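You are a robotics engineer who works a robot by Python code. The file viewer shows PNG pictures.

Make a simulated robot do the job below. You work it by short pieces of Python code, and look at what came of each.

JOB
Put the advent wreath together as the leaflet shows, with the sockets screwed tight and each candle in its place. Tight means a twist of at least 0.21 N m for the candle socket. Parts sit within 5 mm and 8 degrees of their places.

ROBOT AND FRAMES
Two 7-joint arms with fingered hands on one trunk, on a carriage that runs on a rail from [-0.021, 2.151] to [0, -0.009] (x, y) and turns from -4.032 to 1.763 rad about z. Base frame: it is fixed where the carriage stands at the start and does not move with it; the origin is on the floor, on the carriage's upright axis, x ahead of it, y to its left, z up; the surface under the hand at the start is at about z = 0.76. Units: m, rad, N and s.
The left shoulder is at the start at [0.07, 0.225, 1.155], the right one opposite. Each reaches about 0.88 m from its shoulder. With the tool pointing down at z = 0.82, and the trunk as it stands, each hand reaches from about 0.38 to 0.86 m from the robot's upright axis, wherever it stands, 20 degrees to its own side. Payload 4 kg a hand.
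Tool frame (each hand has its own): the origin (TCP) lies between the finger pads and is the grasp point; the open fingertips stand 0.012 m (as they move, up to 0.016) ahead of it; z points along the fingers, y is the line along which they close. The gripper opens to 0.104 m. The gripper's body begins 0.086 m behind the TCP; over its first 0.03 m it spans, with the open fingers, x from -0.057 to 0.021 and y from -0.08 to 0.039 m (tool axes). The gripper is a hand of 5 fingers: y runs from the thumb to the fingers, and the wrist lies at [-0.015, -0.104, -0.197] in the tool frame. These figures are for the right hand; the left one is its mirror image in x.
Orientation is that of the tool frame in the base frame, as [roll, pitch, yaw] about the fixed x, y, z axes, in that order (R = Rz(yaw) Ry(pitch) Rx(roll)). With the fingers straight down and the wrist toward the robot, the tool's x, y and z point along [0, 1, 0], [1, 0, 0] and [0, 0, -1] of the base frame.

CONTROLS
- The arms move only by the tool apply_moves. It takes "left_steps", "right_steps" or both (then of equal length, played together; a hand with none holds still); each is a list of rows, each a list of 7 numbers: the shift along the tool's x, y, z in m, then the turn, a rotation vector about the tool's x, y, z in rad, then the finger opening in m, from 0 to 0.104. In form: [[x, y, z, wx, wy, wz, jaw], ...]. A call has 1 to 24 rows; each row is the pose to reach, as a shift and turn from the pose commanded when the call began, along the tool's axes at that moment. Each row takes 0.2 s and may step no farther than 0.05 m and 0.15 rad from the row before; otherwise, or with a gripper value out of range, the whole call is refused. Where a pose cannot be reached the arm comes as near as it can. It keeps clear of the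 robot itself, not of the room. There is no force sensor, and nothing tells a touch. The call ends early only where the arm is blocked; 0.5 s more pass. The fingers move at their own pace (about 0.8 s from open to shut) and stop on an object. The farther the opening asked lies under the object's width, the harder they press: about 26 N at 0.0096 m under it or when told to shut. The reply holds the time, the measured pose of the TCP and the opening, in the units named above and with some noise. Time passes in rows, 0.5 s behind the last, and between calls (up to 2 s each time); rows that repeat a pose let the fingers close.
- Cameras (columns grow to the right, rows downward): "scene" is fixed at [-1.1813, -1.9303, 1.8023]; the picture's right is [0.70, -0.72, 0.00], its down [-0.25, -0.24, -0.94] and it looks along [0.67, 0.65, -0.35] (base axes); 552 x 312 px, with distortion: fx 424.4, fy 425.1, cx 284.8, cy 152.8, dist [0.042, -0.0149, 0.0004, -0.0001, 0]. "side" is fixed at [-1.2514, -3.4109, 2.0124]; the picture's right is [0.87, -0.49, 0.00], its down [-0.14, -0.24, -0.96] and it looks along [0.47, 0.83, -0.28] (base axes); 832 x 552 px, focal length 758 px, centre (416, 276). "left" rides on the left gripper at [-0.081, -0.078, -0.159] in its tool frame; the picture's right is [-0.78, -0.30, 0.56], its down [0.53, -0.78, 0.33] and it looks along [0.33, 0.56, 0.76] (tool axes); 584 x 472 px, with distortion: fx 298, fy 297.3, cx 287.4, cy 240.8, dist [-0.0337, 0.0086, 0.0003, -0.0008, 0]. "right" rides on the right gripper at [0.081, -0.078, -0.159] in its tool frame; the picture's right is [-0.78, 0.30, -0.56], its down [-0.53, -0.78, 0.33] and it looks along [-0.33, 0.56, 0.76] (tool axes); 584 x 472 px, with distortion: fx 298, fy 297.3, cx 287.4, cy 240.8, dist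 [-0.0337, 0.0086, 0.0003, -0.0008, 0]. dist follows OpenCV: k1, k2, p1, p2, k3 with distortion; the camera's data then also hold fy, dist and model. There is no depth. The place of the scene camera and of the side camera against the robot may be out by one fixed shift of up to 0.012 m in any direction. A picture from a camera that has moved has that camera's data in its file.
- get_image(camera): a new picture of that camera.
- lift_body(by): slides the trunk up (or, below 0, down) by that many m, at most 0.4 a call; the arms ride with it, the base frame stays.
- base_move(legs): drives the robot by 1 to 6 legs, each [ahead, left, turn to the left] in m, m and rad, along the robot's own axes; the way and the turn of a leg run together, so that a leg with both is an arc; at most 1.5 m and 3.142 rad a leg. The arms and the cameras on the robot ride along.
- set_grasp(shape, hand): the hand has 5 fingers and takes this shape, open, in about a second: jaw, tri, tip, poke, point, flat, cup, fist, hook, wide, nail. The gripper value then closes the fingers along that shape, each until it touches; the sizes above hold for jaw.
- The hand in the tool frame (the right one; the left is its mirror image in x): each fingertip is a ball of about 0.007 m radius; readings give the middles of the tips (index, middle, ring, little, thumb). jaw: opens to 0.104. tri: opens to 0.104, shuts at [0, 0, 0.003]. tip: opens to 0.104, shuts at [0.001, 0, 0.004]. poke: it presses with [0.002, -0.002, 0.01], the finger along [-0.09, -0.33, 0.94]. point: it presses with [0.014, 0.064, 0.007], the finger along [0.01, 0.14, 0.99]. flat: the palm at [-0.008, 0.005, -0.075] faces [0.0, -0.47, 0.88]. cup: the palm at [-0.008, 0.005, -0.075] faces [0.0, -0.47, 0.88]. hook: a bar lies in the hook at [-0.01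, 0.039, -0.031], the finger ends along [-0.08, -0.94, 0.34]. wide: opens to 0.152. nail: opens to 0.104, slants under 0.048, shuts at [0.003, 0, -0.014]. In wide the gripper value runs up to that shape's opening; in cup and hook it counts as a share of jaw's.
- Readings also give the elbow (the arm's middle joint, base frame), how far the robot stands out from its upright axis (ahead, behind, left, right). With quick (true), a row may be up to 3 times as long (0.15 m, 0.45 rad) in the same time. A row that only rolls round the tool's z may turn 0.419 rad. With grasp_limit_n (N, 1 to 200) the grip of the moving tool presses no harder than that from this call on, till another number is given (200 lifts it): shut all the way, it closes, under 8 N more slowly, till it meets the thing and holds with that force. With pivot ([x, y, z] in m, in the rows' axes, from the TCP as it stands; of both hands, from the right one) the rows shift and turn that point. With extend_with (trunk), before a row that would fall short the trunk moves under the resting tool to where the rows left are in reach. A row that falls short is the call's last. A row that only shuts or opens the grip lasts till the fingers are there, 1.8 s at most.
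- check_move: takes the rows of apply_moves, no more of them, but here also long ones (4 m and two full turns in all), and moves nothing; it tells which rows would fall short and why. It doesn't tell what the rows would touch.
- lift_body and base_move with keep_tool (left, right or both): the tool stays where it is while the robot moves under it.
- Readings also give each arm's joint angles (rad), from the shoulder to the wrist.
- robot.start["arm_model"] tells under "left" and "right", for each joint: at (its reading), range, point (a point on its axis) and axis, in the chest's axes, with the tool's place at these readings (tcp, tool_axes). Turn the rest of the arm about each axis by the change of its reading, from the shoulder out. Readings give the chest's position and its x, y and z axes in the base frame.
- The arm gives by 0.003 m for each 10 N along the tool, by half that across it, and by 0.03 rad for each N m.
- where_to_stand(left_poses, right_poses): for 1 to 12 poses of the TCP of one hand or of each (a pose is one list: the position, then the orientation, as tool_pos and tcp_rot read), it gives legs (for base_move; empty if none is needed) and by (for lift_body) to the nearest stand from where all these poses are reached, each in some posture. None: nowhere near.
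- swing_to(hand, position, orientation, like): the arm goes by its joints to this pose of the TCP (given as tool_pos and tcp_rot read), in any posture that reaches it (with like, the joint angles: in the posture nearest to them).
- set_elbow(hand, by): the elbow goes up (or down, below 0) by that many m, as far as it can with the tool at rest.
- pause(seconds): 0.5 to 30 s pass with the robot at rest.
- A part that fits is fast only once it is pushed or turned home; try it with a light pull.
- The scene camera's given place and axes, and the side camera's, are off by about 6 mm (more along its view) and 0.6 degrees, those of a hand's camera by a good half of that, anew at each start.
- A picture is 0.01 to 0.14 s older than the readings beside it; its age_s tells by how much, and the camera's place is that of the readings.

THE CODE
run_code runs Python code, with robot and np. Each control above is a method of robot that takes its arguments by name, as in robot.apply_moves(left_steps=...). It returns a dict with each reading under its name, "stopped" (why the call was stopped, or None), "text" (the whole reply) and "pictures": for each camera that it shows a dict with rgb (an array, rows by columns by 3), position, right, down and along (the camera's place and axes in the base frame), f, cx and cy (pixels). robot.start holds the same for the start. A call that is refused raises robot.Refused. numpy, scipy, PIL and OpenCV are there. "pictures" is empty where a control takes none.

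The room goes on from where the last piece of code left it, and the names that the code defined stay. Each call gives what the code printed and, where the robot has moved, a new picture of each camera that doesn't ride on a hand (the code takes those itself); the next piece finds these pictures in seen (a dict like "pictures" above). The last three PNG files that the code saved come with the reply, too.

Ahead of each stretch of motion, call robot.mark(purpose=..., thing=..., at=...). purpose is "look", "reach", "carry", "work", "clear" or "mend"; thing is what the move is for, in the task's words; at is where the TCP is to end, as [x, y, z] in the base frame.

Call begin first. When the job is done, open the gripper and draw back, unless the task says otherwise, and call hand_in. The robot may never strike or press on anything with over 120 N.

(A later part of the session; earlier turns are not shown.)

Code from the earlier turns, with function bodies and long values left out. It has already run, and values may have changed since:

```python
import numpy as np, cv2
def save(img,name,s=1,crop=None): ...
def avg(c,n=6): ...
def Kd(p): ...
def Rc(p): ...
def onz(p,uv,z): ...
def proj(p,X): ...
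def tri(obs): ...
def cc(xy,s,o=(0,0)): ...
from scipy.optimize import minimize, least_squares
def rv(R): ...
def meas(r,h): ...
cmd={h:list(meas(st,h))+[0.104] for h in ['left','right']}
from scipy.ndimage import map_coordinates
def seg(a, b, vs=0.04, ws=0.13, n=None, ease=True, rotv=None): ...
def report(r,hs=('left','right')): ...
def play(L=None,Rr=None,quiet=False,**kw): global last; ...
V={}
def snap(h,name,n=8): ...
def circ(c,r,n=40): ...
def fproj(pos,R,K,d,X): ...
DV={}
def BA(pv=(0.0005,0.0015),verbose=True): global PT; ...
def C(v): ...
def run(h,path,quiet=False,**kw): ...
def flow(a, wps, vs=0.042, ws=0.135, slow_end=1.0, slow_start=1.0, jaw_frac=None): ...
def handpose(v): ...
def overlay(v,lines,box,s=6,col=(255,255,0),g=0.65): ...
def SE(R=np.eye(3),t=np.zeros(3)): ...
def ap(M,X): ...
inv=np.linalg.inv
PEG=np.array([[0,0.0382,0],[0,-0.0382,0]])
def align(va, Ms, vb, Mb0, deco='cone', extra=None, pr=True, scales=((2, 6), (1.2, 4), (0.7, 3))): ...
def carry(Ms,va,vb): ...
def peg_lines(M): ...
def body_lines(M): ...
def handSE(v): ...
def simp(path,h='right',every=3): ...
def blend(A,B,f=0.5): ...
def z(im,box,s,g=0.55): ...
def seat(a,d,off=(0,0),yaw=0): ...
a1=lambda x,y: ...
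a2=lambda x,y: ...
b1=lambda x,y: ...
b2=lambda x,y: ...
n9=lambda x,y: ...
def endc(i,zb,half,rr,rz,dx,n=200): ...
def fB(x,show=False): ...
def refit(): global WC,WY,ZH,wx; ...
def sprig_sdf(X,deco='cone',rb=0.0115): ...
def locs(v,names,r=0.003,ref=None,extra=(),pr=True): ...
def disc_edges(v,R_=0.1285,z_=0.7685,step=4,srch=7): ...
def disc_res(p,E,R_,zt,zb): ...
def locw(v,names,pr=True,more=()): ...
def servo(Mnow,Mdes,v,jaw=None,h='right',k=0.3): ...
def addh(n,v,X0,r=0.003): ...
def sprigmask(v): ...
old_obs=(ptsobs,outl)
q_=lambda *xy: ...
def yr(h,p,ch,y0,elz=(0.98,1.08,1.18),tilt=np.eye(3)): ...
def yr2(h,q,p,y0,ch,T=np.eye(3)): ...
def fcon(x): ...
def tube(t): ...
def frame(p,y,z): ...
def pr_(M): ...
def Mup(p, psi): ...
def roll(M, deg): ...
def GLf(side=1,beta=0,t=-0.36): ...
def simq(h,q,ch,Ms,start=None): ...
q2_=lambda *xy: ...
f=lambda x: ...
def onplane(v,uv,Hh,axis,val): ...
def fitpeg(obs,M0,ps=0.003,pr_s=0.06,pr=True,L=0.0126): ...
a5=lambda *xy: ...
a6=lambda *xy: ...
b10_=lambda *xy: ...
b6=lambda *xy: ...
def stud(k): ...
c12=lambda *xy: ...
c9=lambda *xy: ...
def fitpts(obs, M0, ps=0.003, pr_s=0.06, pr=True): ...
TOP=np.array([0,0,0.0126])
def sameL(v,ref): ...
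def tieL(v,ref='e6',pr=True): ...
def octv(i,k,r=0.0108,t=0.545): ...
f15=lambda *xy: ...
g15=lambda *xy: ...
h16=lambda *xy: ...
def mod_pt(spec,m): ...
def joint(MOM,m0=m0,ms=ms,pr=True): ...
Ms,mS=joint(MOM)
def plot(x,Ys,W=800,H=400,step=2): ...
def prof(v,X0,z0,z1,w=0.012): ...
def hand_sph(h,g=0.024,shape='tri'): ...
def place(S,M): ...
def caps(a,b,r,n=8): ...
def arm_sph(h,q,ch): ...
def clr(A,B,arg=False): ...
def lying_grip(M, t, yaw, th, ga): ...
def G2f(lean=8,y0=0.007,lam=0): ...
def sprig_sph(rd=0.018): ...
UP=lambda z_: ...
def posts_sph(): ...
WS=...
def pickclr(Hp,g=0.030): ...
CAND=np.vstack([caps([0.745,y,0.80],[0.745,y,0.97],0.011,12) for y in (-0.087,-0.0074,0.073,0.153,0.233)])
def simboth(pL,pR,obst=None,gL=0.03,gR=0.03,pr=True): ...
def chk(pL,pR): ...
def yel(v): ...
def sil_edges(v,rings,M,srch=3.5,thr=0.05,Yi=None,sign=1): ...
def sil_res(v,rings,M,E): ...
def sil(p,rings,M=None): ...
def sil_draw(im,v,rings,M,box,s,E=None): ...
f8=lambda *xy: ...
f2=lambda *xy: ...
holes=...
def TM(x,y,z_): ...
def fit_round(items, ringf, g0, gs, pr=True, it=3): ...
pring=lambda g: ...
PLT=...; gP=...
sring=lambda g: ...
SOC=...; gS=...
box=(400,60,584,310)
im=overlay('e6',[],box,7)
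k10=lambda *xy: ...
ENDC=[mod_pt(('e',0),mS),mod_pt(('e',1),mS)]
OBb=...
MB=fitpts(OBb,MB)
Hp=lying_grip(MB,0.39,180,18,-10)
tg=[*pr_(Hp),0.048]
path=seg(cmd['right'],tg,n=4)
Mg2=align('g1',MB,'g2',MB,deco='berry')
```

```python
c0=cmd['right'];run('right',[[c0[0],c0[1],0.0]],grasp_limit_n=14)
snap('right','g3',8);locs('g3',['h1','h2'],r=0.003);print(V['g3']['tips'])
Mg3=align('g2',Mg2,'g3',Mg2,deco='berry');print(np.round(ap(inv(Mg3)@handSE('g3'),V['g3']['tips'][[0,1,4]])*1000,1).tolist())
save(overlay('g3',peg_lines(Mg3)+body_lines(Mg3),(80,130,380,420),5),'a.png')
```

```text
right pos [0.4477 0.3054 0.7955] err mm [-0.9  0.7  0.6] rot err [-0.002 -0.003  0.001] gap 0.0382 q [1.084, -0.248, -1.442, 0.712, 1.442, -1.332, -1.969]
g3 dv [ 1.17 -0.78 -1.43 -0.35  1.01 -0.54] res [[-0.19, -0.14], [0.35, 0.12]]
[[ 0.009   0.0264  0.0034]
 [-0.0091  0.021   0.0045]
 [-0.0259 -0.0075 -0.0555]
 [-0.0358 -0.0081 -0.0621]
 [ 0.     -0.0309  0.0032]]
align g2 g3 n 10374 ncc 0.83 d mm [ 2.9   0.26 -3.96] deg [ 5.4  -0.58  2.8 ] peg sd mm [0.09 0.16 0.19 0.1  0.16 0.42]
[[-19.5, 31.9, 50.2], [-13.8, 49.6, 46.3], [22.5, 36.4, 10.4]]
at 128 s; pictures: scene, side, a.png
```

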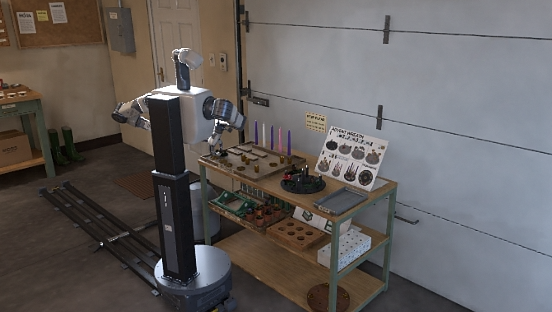

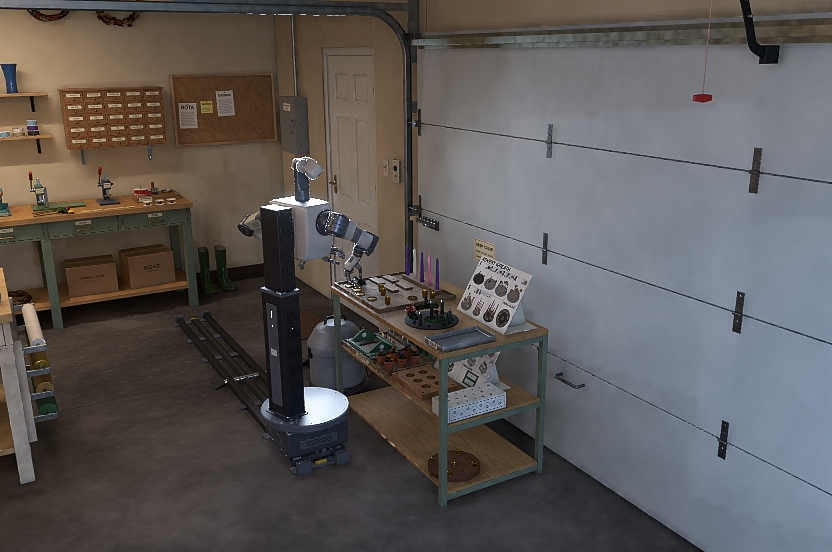

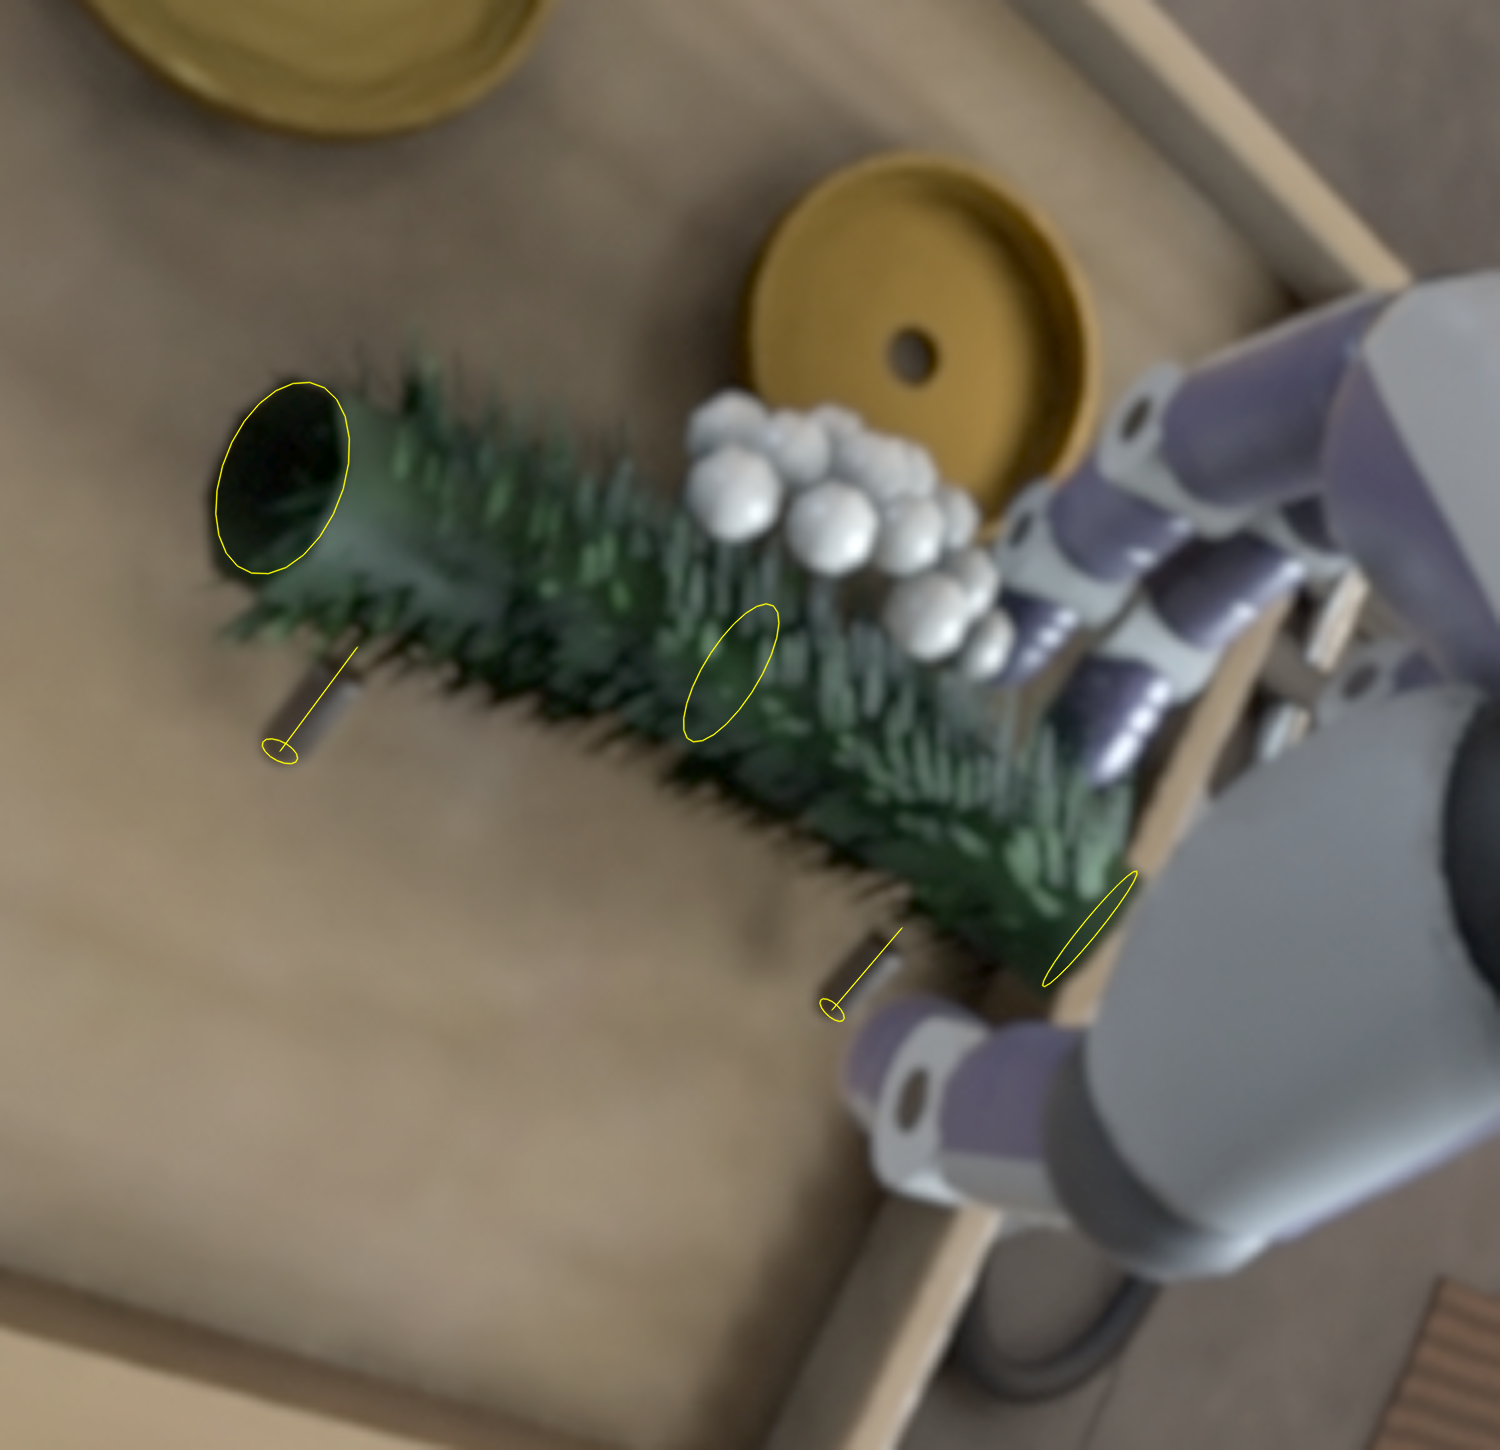

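```python
robot.mark(purpose='carry',thing='berry sprig (to the left hand, to turn it upright)',at=[0.57,-0.08,0.94])
c0=cmd['right'];run('right',seg(c0,[c0[0]+[0.002,-0.002,0.03],c0[1],0.0],n=3))
snap('right','g4',8);locs('g4',['h1','h2'],r=0.003);print(V['g4']['tips'])
Mg4=align('g3',Mg3,'g4',carry(Mg3,'g3','g4'),deco='berry');print(np.round(ap(inv(Mg4)@handSE('g4'),V['g4']['tips'][[0,1,4]])*1000,1).tolist())
save(overlay('g4',peg_lines(Mg4)+body_lines(Mg4),(80,130,380,420),5),'a.png')
```

```text
right pos [0.451  0.3018 0.8253] err mm [ 0.4 -0.9  0.4] rot err [-0.002 -0.003  0.001] gap 0.0325 q [1.121, -0.209, -1.417, 0.805, 1.447, -1.377, -1.913]
g4 dv [-0.23 -0.31 -0.6   0.44 -0.91 -0.14] res [[-0.1, 0.01], [0.11, -0.04]]
[[ 0.0079  0.0232  0.0038]
 [-0.0092  0.0205  0.0043]
 [-0.0255 -0.0058 -0.0642]
 [-0.0358 -0.007  -0.0688]
 [-0.0004 -0.0268  0.0034]]
align g3 g4 n 10561 ncc 0.82 d mm [-2.    0.29 -3.04] deg [ 3.79  0.6  -1.44] peg sd mm [0.11 0.15 0.2  0.11 0.17 0.41]
[[-16.3, 33.1, 48.4], [-12.7, 49.8, 45.7], [20.8, 36.1, 14.0]]
at 129 s; pictures: scene, side, a.png
```

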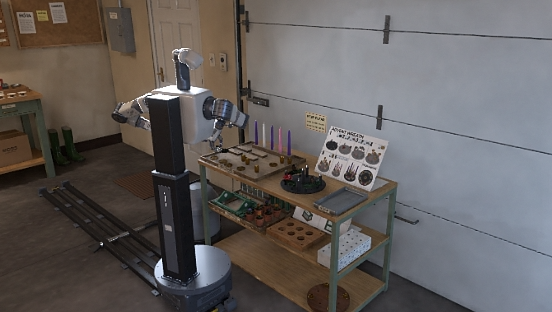

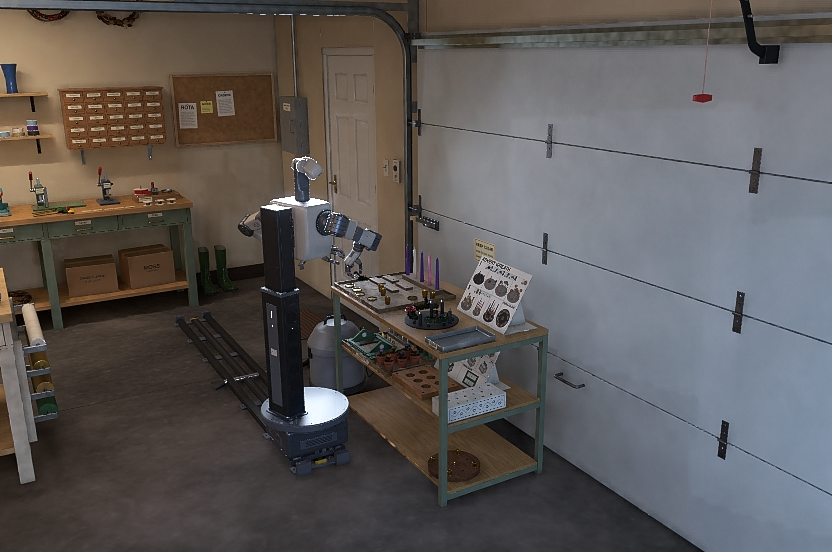

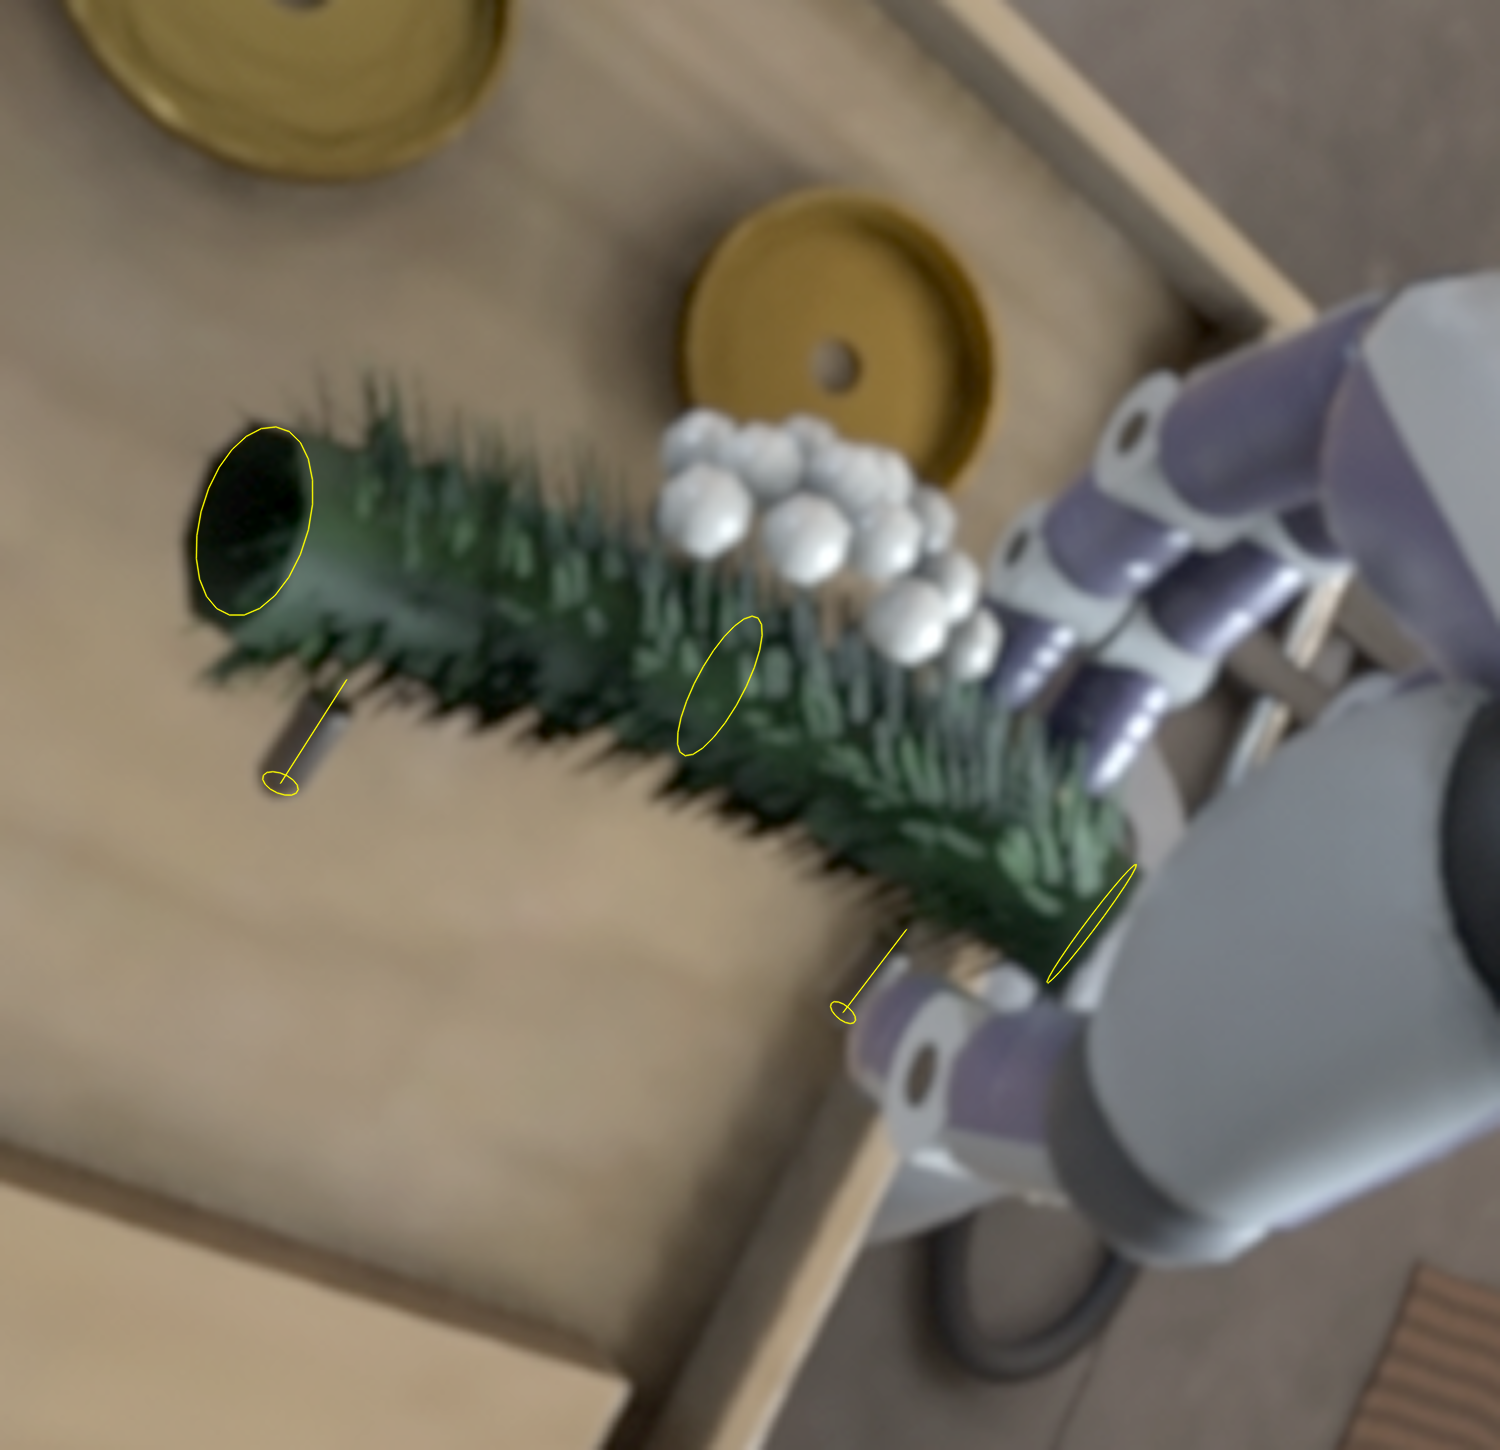

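```python
Gc=inv(Mg4)@handSE('g4')
Mh=Mup((0.545,-0.05,0.94),50);GL=GLf(-1,20);M1=roll(Mh,-50)
Hr=M1@Gc;A=M1@GL;Apre=A@SE(t=np.array([0,0,-0.06]));print(np.round(Hr,2))
c0=cmd['right'];H0=SE(c0[1],c0[0])
pR=flow(c0,[[np.array([0.475,0.26,0.885]),blend(H0,Hr,0.1)[:3,:3],0.0],[*pr_(Hr),0.0]],vs=0.034,ws=0.125)
pL=[cmd['left']]*(len(pR)-9)+flow(cmd['left'],[[*pr_(Apre),0.05]],vs=0.04,ws=0.12)
print(len(pR),len(pL));o=simboth(pL,pR,np.vstack([CAND,WS]))
n=len(pL);pRR=pR+[pR[-1]]*(n-len(pR))
cs=[clr(place(sprig_sph(0.024),SE(r[1],r[0])@inv(Gc)),place(hand_sph('left',0.032),SE(l[1],l[0]))) for l,r in zip(pL,pRR)];print(np.round(cs,3))
assert o[:,0].min()>0.03 and min(cs)>0.008
chk(pL,pR);play(L=pL,Rr=pR)
snap('right','g5',8);snap('left','f2',8);print(V['g5']['tips'])
Mg5=align('g4',Mg4,'g5',carry(Mg4,'g4','g5'),deco='berry');print(np.round(ap(inv(Mg5)@handSE('g5'),V['g5']['tips'][[0,1,4]])*1000,1).tolist())
save(overlay('g5',peg_lines(Mg5)+body_lines(Mg5),(0,60,400,420),4),'a.png')
save(overlay('f2',peg_lines(Mg5)+body_lines(Mg5),(220,170,440,390),7),'b.png')
```

```text
[[-0.7   0.72 -0.03  0.57]
 [ 0.71  0.69 -0.13 -0.08]
 [-0.07 -0.11 -0.99  0.95]
 [ 0.    0.    0.    1.  ]]
21 20
rows 21 arm-arm 0.069 (row 18) obst L 0.247 R 0.112 (row 20) ik err [0.0001 0.0001] marg [0.25 0.23] 
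 qL [ 1.03  0.53 -1.66  1.78  0.79  0.29 -0.31] qR [ 0.89  1.04 -1.    2.    0.99 -1.2   0.39] elbows [0.2  0.46 1.08] [ 0.36 -0.42  1.13]
[0.117 0.106 0.102 0.103 0.107 0.111 0.114 0.118 0.125 0.132 0.142 0.152 0.153 0.132 0.106 0.082 0.06  0.041 0.029 0.028]
left pos [0.4749 0.0061 0.9683] err mm [ 0.2  1.8 -0.1] rot err [0.    0.    0.004] gap 0.0502 q [1.026, 0.531, -1.655, 1.789, 0.789, 0.293, -0.311]
right pos [ 0.5712 -0.0805  0.9469] err mm [ 1.1 -0.9  0.7] rot err [-0.    -0.    -0.001] gap 0.0321 q [0.993, 1.065, -1.124, 2.0, 1.014, -1.15, 0.426]
[[ 0.0079  0.0232  0.0038]
 [-0.0092  0.0205  0.0043]
 [-0.0254 -0.0041 -0.0659]
 [-0.0369 -0.0066 -0.0712]
 [-0.0004 -0.0268  0.0034]]
align g4 g5 n 10535 ncc 0.53 d mm [-0.35 -0.   -0.43] deg [ 0.51 -1.11 -0.05] peg sd mm [0.28 0.16 0.31 0.36 0.17 0.71]
[[-15.8, 33.2, 48.8], [-12.2, 49.9, 45.9], [20.7, 35.9, 13.7]]
at 133 s; pictures: scene, side, a.png, b.png
```

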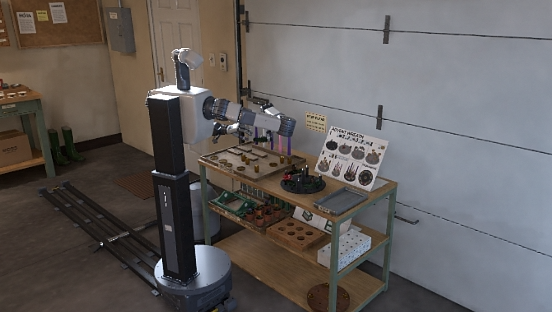

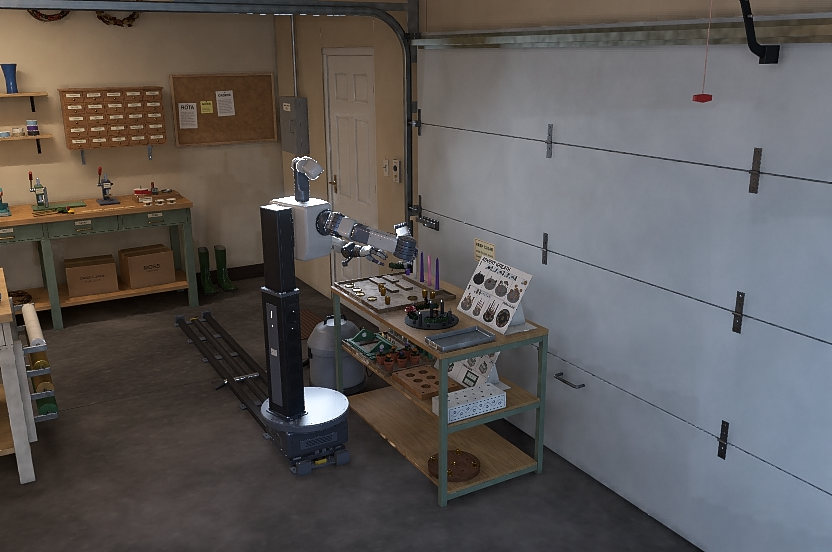

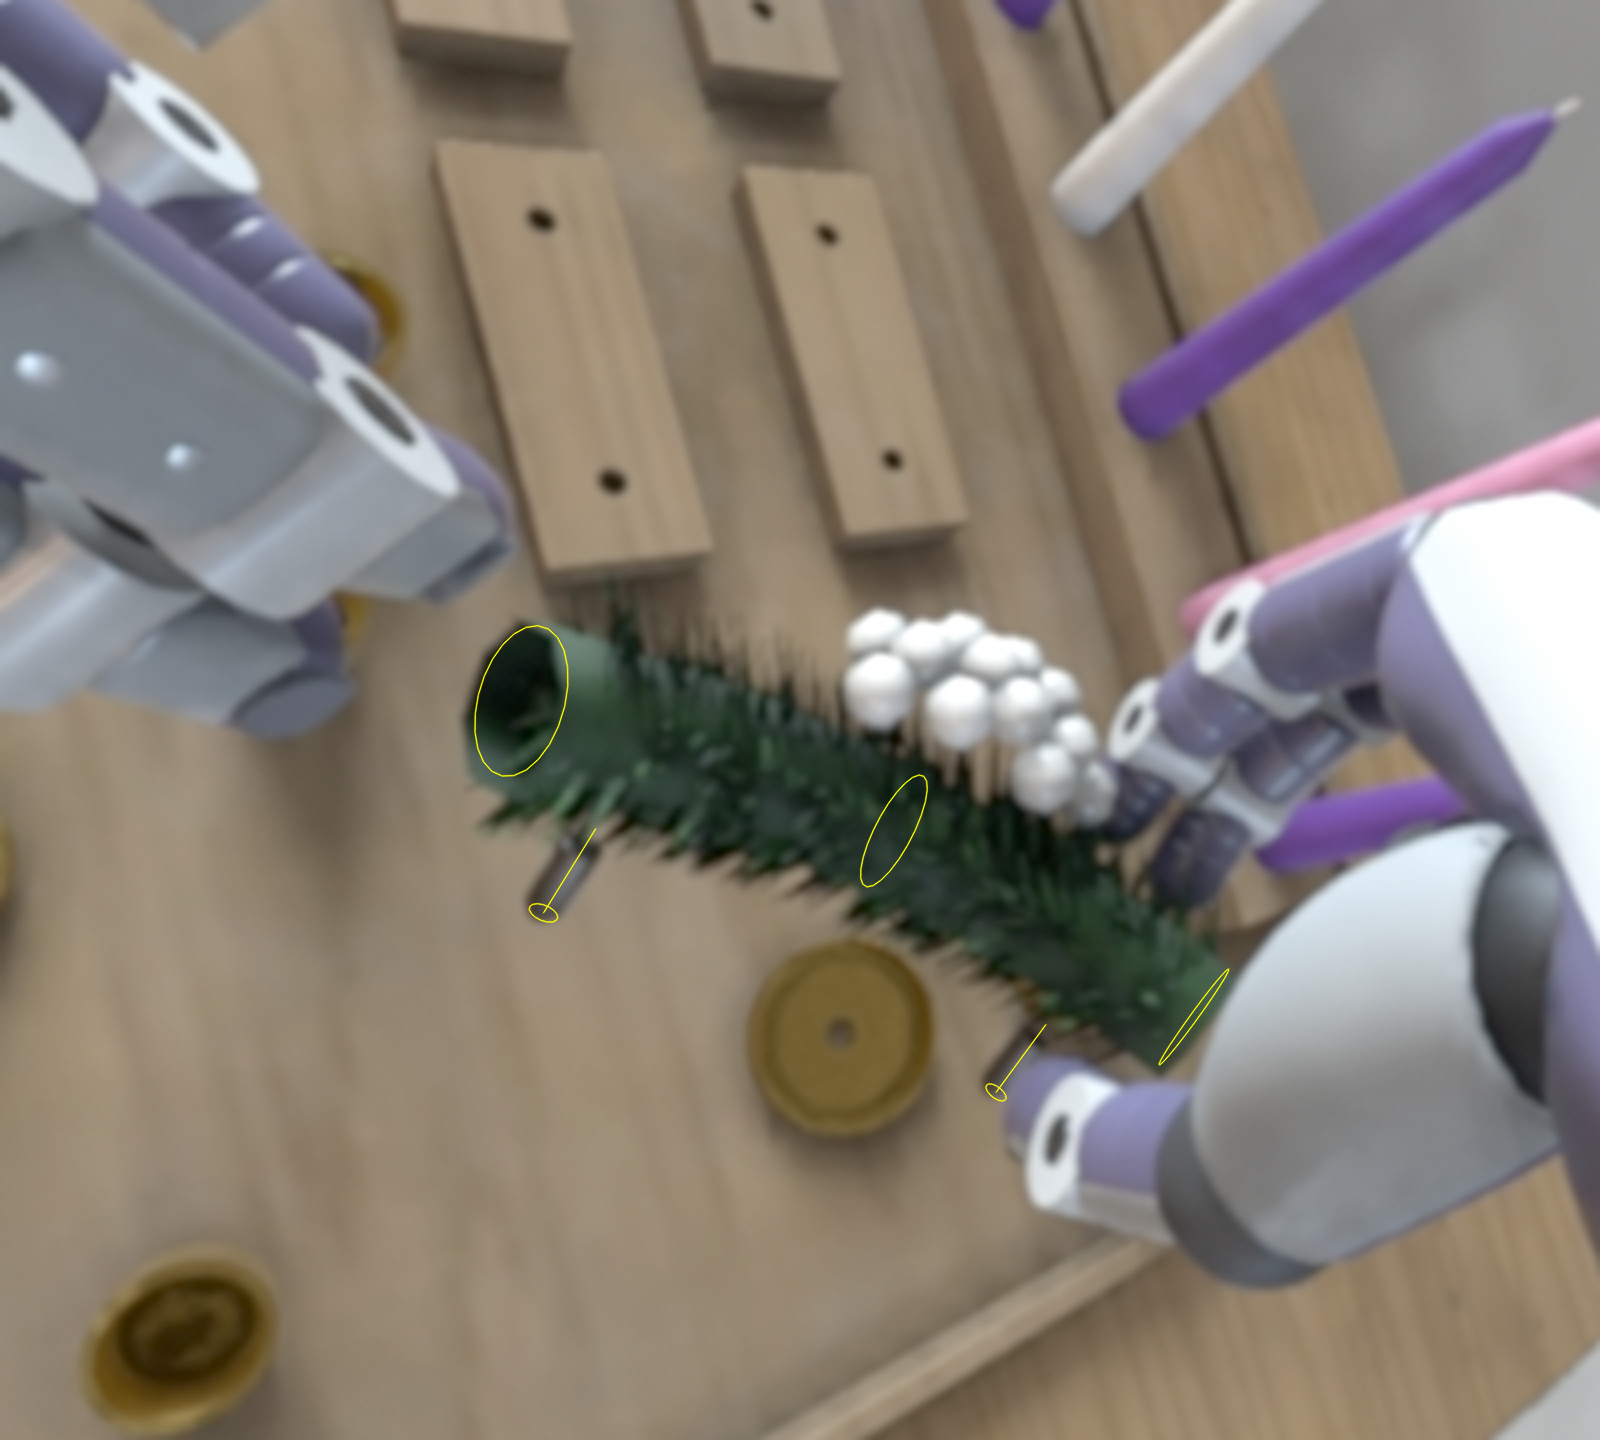

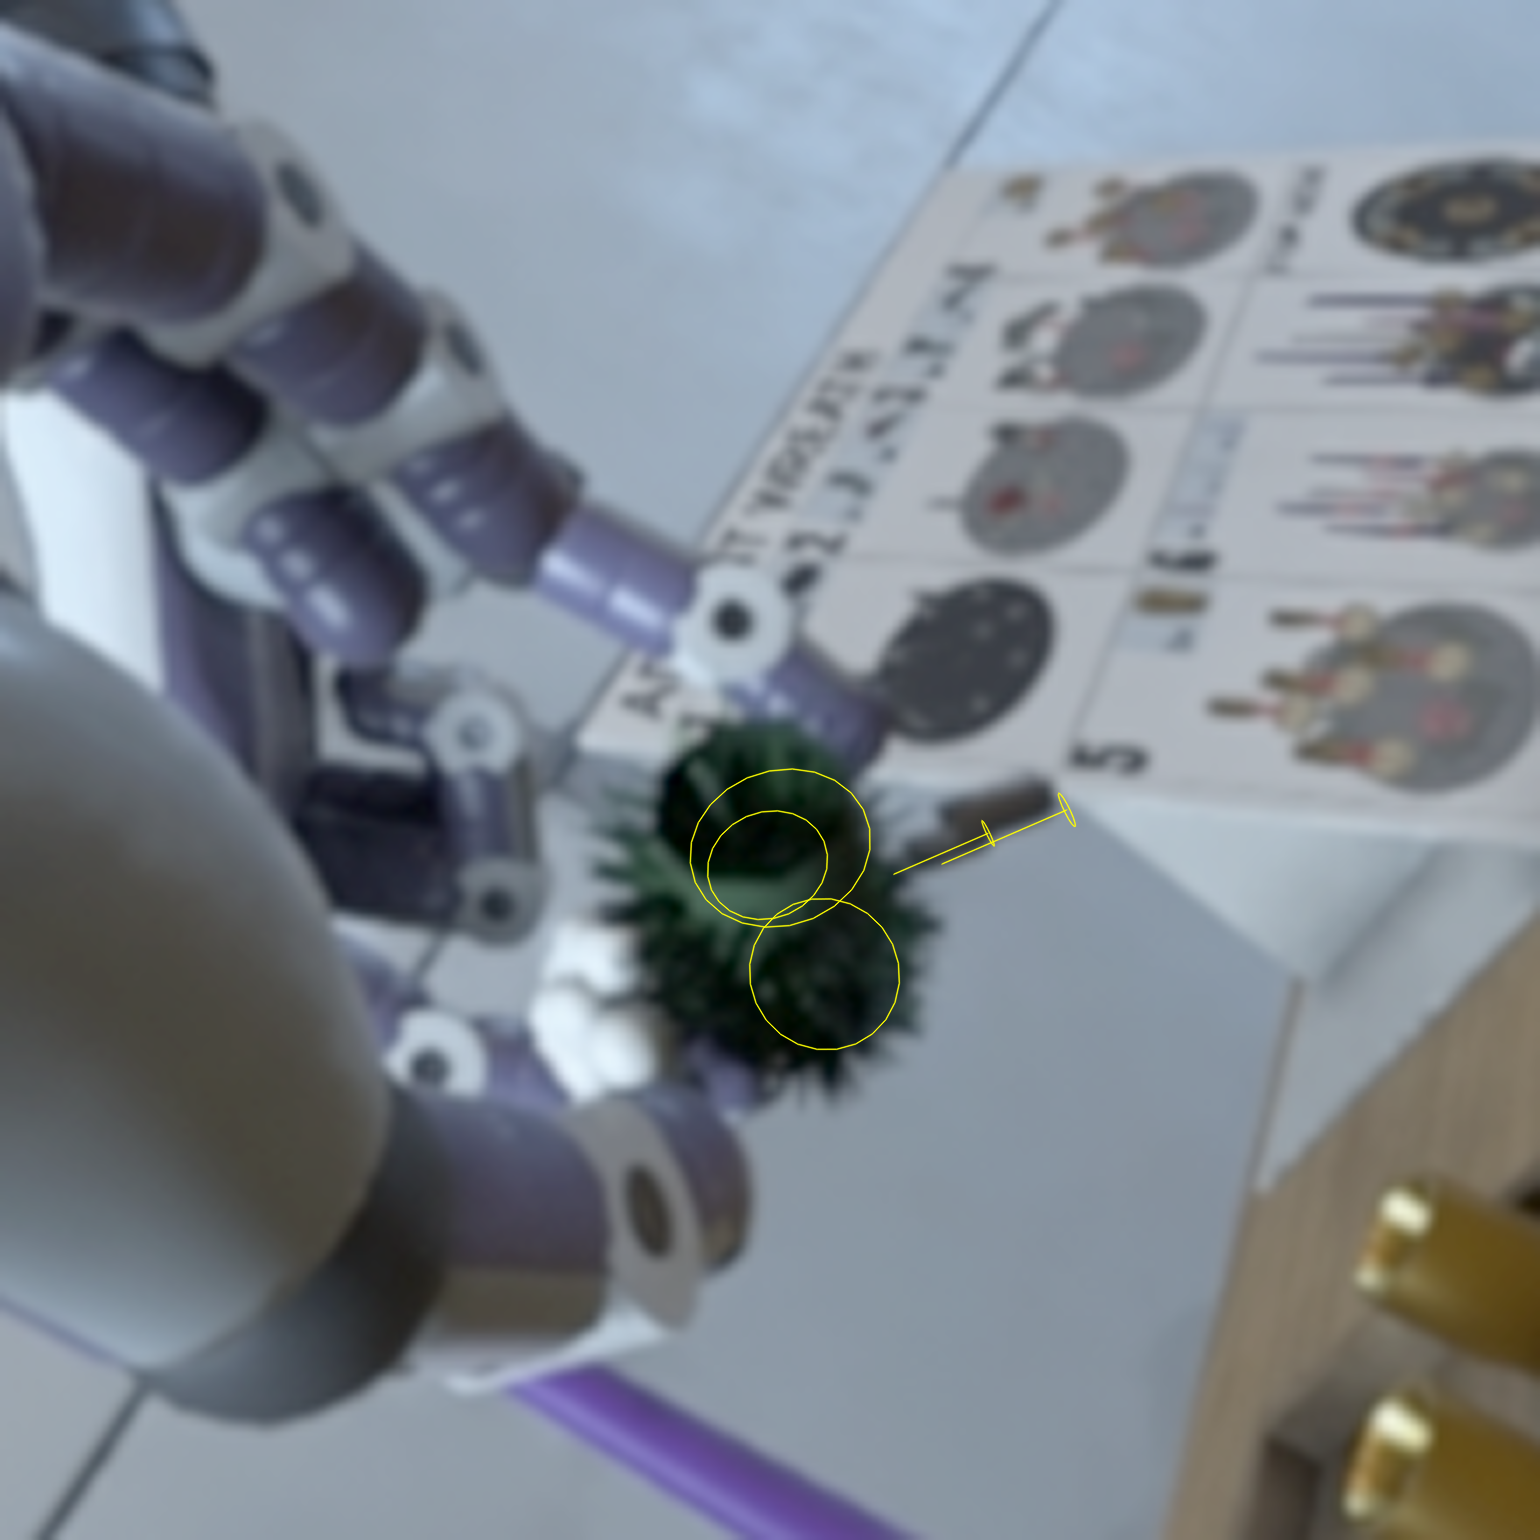

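```python
import inspect
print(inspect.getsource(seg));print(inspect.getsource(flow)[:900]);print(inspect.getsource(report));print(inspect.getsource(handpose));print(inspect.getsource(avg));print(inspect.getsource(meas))
print(np.round(Mg5,4));print(np.round(GL,4));print(cmd)
a=overlay('f2',peg_lines(Mg5)+body_lines(Mg5),(130,130,430,400),4);b=overlay('g5',peg_lines(Mg5)+body_lines(Mg5),(130,130,430,400),4)
save(a,'a.png');save(b,'b.png')
```

```text
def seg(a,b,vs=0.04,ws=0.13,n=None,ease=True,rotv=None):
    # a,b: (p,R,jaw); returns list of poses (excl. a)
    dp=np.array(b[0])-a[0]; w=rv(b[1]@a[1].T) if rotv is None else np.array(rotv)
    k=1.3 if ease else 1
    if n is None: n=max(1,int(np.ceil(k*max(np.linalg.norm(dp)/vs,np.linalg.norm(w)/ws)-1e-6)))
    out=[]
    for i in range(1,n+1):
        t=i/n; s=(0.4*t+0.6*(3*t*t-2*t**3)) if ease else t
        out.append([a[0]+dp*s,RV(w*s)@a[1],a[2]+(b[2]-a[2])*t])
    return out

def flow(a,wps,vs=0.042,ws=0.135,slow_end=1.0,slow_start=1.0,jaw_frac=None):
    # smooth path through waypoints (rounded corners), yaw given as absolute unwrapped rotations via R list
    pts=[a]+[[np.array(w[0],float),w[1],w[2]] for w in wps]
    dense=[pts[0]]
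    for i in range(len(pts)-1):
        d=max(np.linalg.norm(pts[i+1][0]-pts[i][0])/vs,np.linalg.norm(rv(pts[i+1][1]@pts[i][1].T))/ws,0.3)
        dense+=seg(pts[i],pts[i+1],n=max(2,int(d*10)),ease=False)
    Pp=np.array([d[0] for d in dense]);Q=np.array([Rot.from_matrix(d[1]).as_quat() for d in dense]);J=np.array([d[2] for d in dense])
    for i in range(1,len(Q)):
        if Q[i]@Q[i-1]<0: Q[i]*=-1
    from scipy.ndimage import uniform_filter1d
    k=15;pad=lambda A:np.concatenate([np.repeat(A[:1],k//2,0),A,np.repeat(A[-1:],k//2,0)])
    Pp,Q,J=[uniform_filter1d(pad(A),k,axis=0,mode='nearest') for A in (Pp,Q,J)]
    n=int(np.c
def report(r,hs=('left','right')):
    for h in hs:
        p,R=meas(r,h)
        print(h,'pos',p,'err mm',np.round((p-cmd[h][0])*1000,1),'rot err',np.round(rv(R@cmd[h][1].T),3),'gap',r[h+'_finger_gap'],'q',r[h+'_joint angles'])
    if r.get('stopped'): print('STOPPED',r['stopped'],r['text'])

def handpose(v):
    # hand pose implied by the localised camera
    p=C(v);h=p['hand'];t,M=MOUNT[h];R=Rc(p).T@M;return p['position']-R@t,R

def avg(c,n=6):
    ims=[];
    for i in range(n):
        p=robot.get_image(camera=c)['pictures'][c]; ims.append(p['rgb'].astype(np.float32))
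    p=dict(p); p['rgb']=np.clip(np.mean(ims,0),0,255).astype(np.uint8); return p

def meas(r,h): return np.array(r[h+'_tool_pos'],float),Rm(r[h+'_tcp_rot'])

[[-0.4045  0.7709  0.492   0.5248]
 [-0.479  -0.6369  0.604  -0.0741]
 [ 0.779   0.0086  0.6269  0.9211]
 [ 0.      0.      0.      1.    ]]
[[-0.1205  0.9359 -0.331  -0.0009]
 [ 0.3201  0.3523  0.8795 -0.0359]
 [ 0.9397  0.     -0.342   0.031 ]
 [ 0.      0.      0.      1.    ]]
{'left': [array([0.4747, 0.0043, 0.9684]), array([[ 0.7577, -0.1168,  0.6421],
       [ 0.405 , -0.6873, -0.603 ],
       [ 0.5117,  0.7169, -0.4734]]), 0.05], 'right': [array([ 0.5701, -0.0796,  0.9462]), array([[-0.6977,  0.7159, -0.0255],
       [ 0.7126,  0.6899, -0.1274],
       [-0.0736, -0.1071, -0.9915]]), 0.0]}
at 133 s; pictures: a.png, b.png
```

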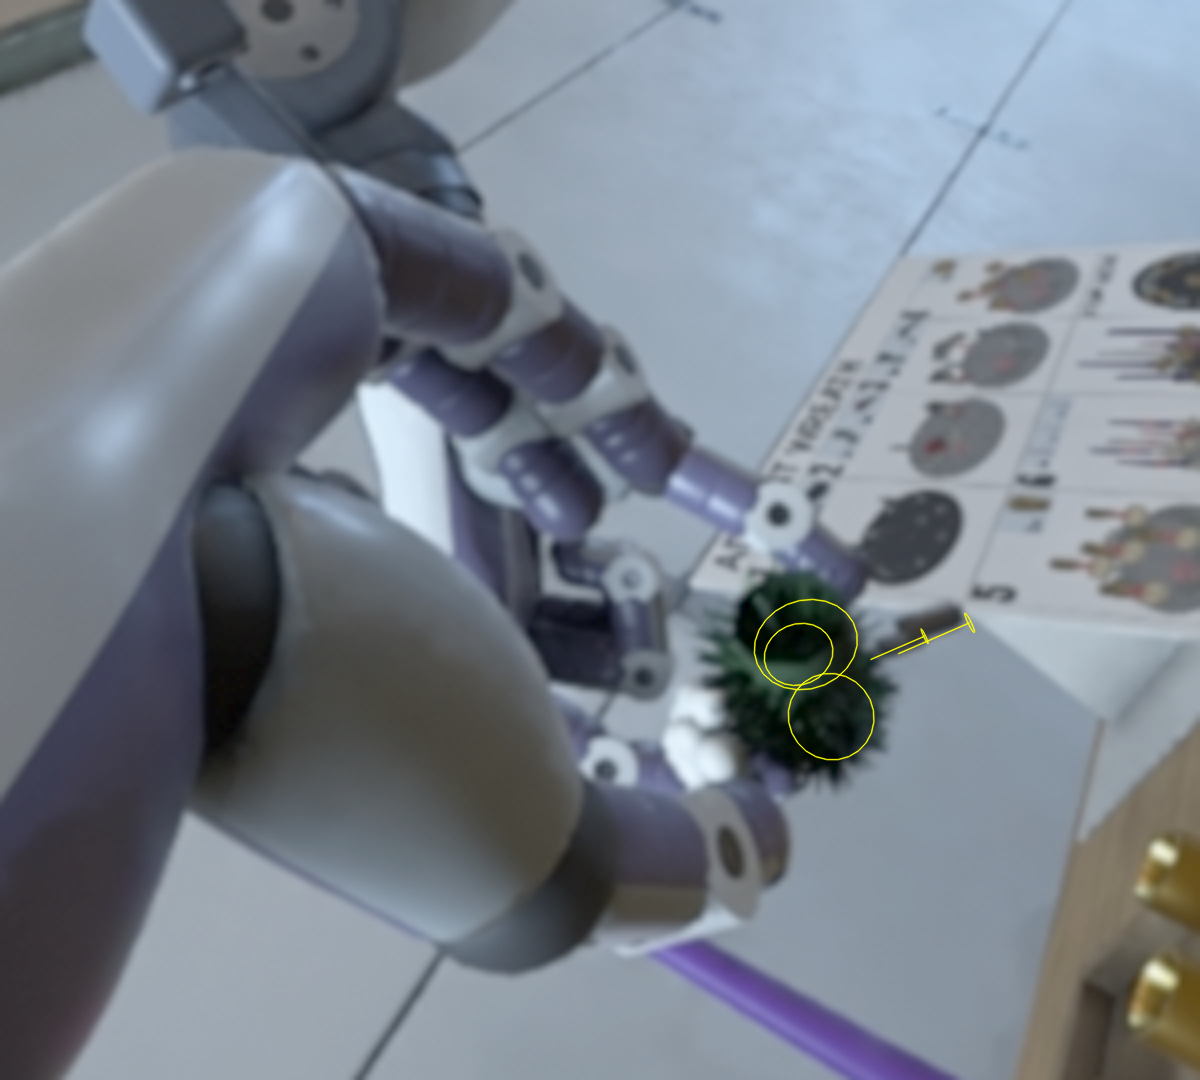

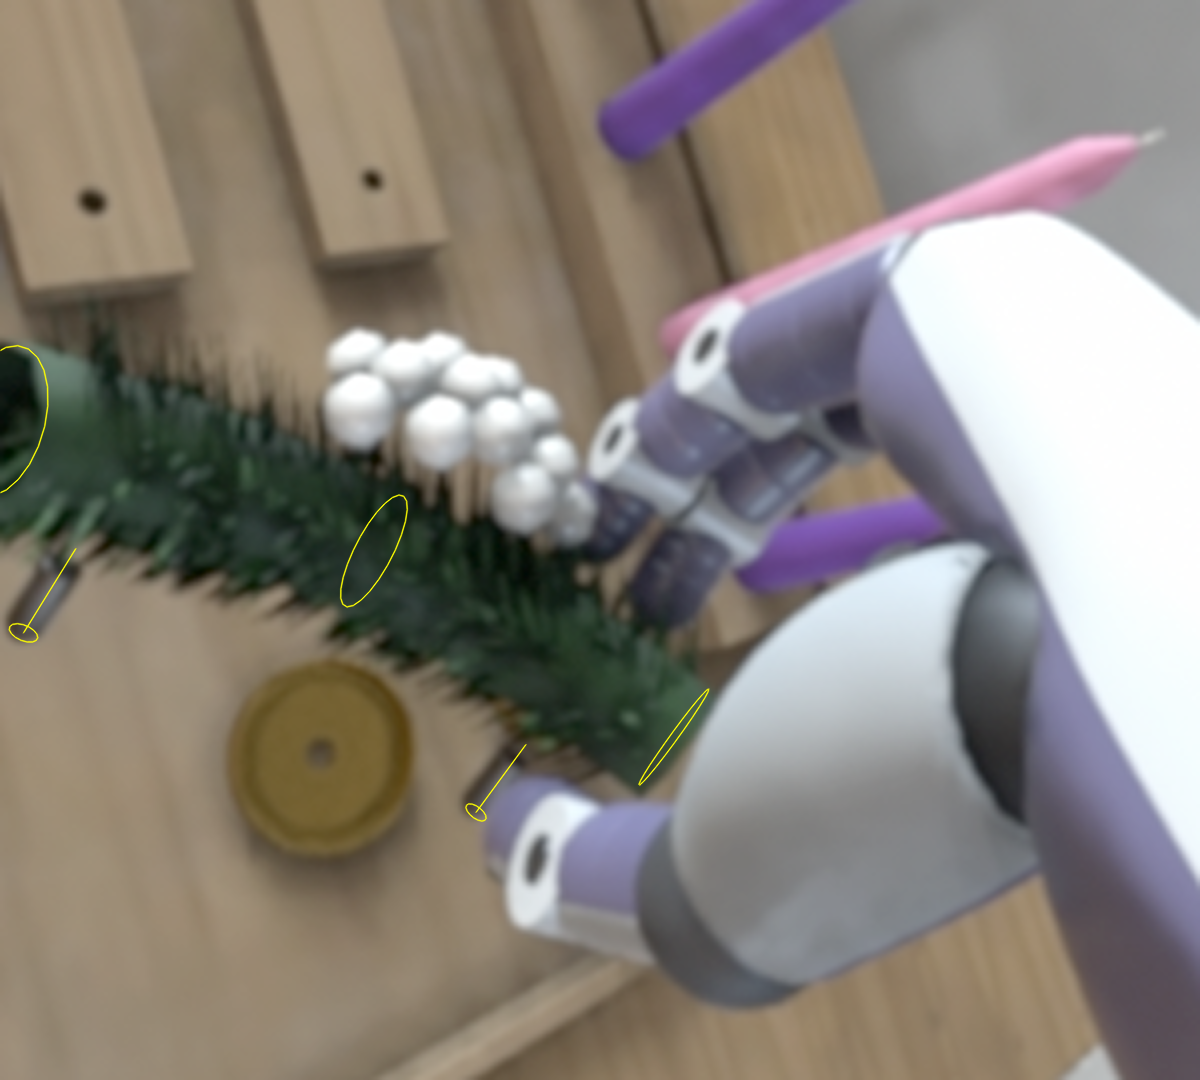

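```python
p=C('f2');sh=-np.array(p['right'])*0.0012-np.array(p['down'])*0.0014
Mg5c=Mg5.copy();Mg5c[:3,3]+=sh
A=Mg5c@GL;tg=[A[:3,3].copy(),A[:3,:3].copy(),0.05]
pL=seg(cmd['left'],tg,n=4)
simboth(pL,None);chk(pL,None)
robot.mark(purpose='reach',thing='berry sprig (passed to the left hand to turn it upright)',at=A[:3,3].round(3).tolist())
r=play(L=pL+[[tg[0],tg[1],0.0],[tg[0],tg[1],0.0]],grasp_limit_n=14)
print(r['left_finger_gap'],r['right_finger_gap'])
snap('left','f3');snap('right','g6')
a=overlay('f3',peg_lines(Mg5)+body_lines(Mg5),(130,130,430,400),4);b=overlay('g6',peg_lines(Mg5)+body_lines(Mg5),(100,130,400,400),4)
save(a,'a.png');save(b,'b.png')
```

```text
rows 4 arm-arm 0.034 (row 3) obst L 1.000 R 1.000 (row 0) ik err [0. 0.] marg [0.76 0.51] 
 qL [ 1.01  0.36 -1.68  1.56  0.78  0.37 -0.28] qR [ 0.99  1.07 -1.13  2.    1.01 -1.15  0.43] elbows [0.23 0.41 1.06] [ 0.37 -0.42  1.15]
left pos [ 0.5129 -0.0318  0.9423] err mm [0.9 0.5 1.1] rot err [ 0.005 -0.002  0.002] gap 0.0309 q [1.011, 0.36, -1.672, 1.567, 0.768, 0.356, -0.276]
0.0309 0.0321
at 136 s; pictures: scene, side, a.png, b.png
```

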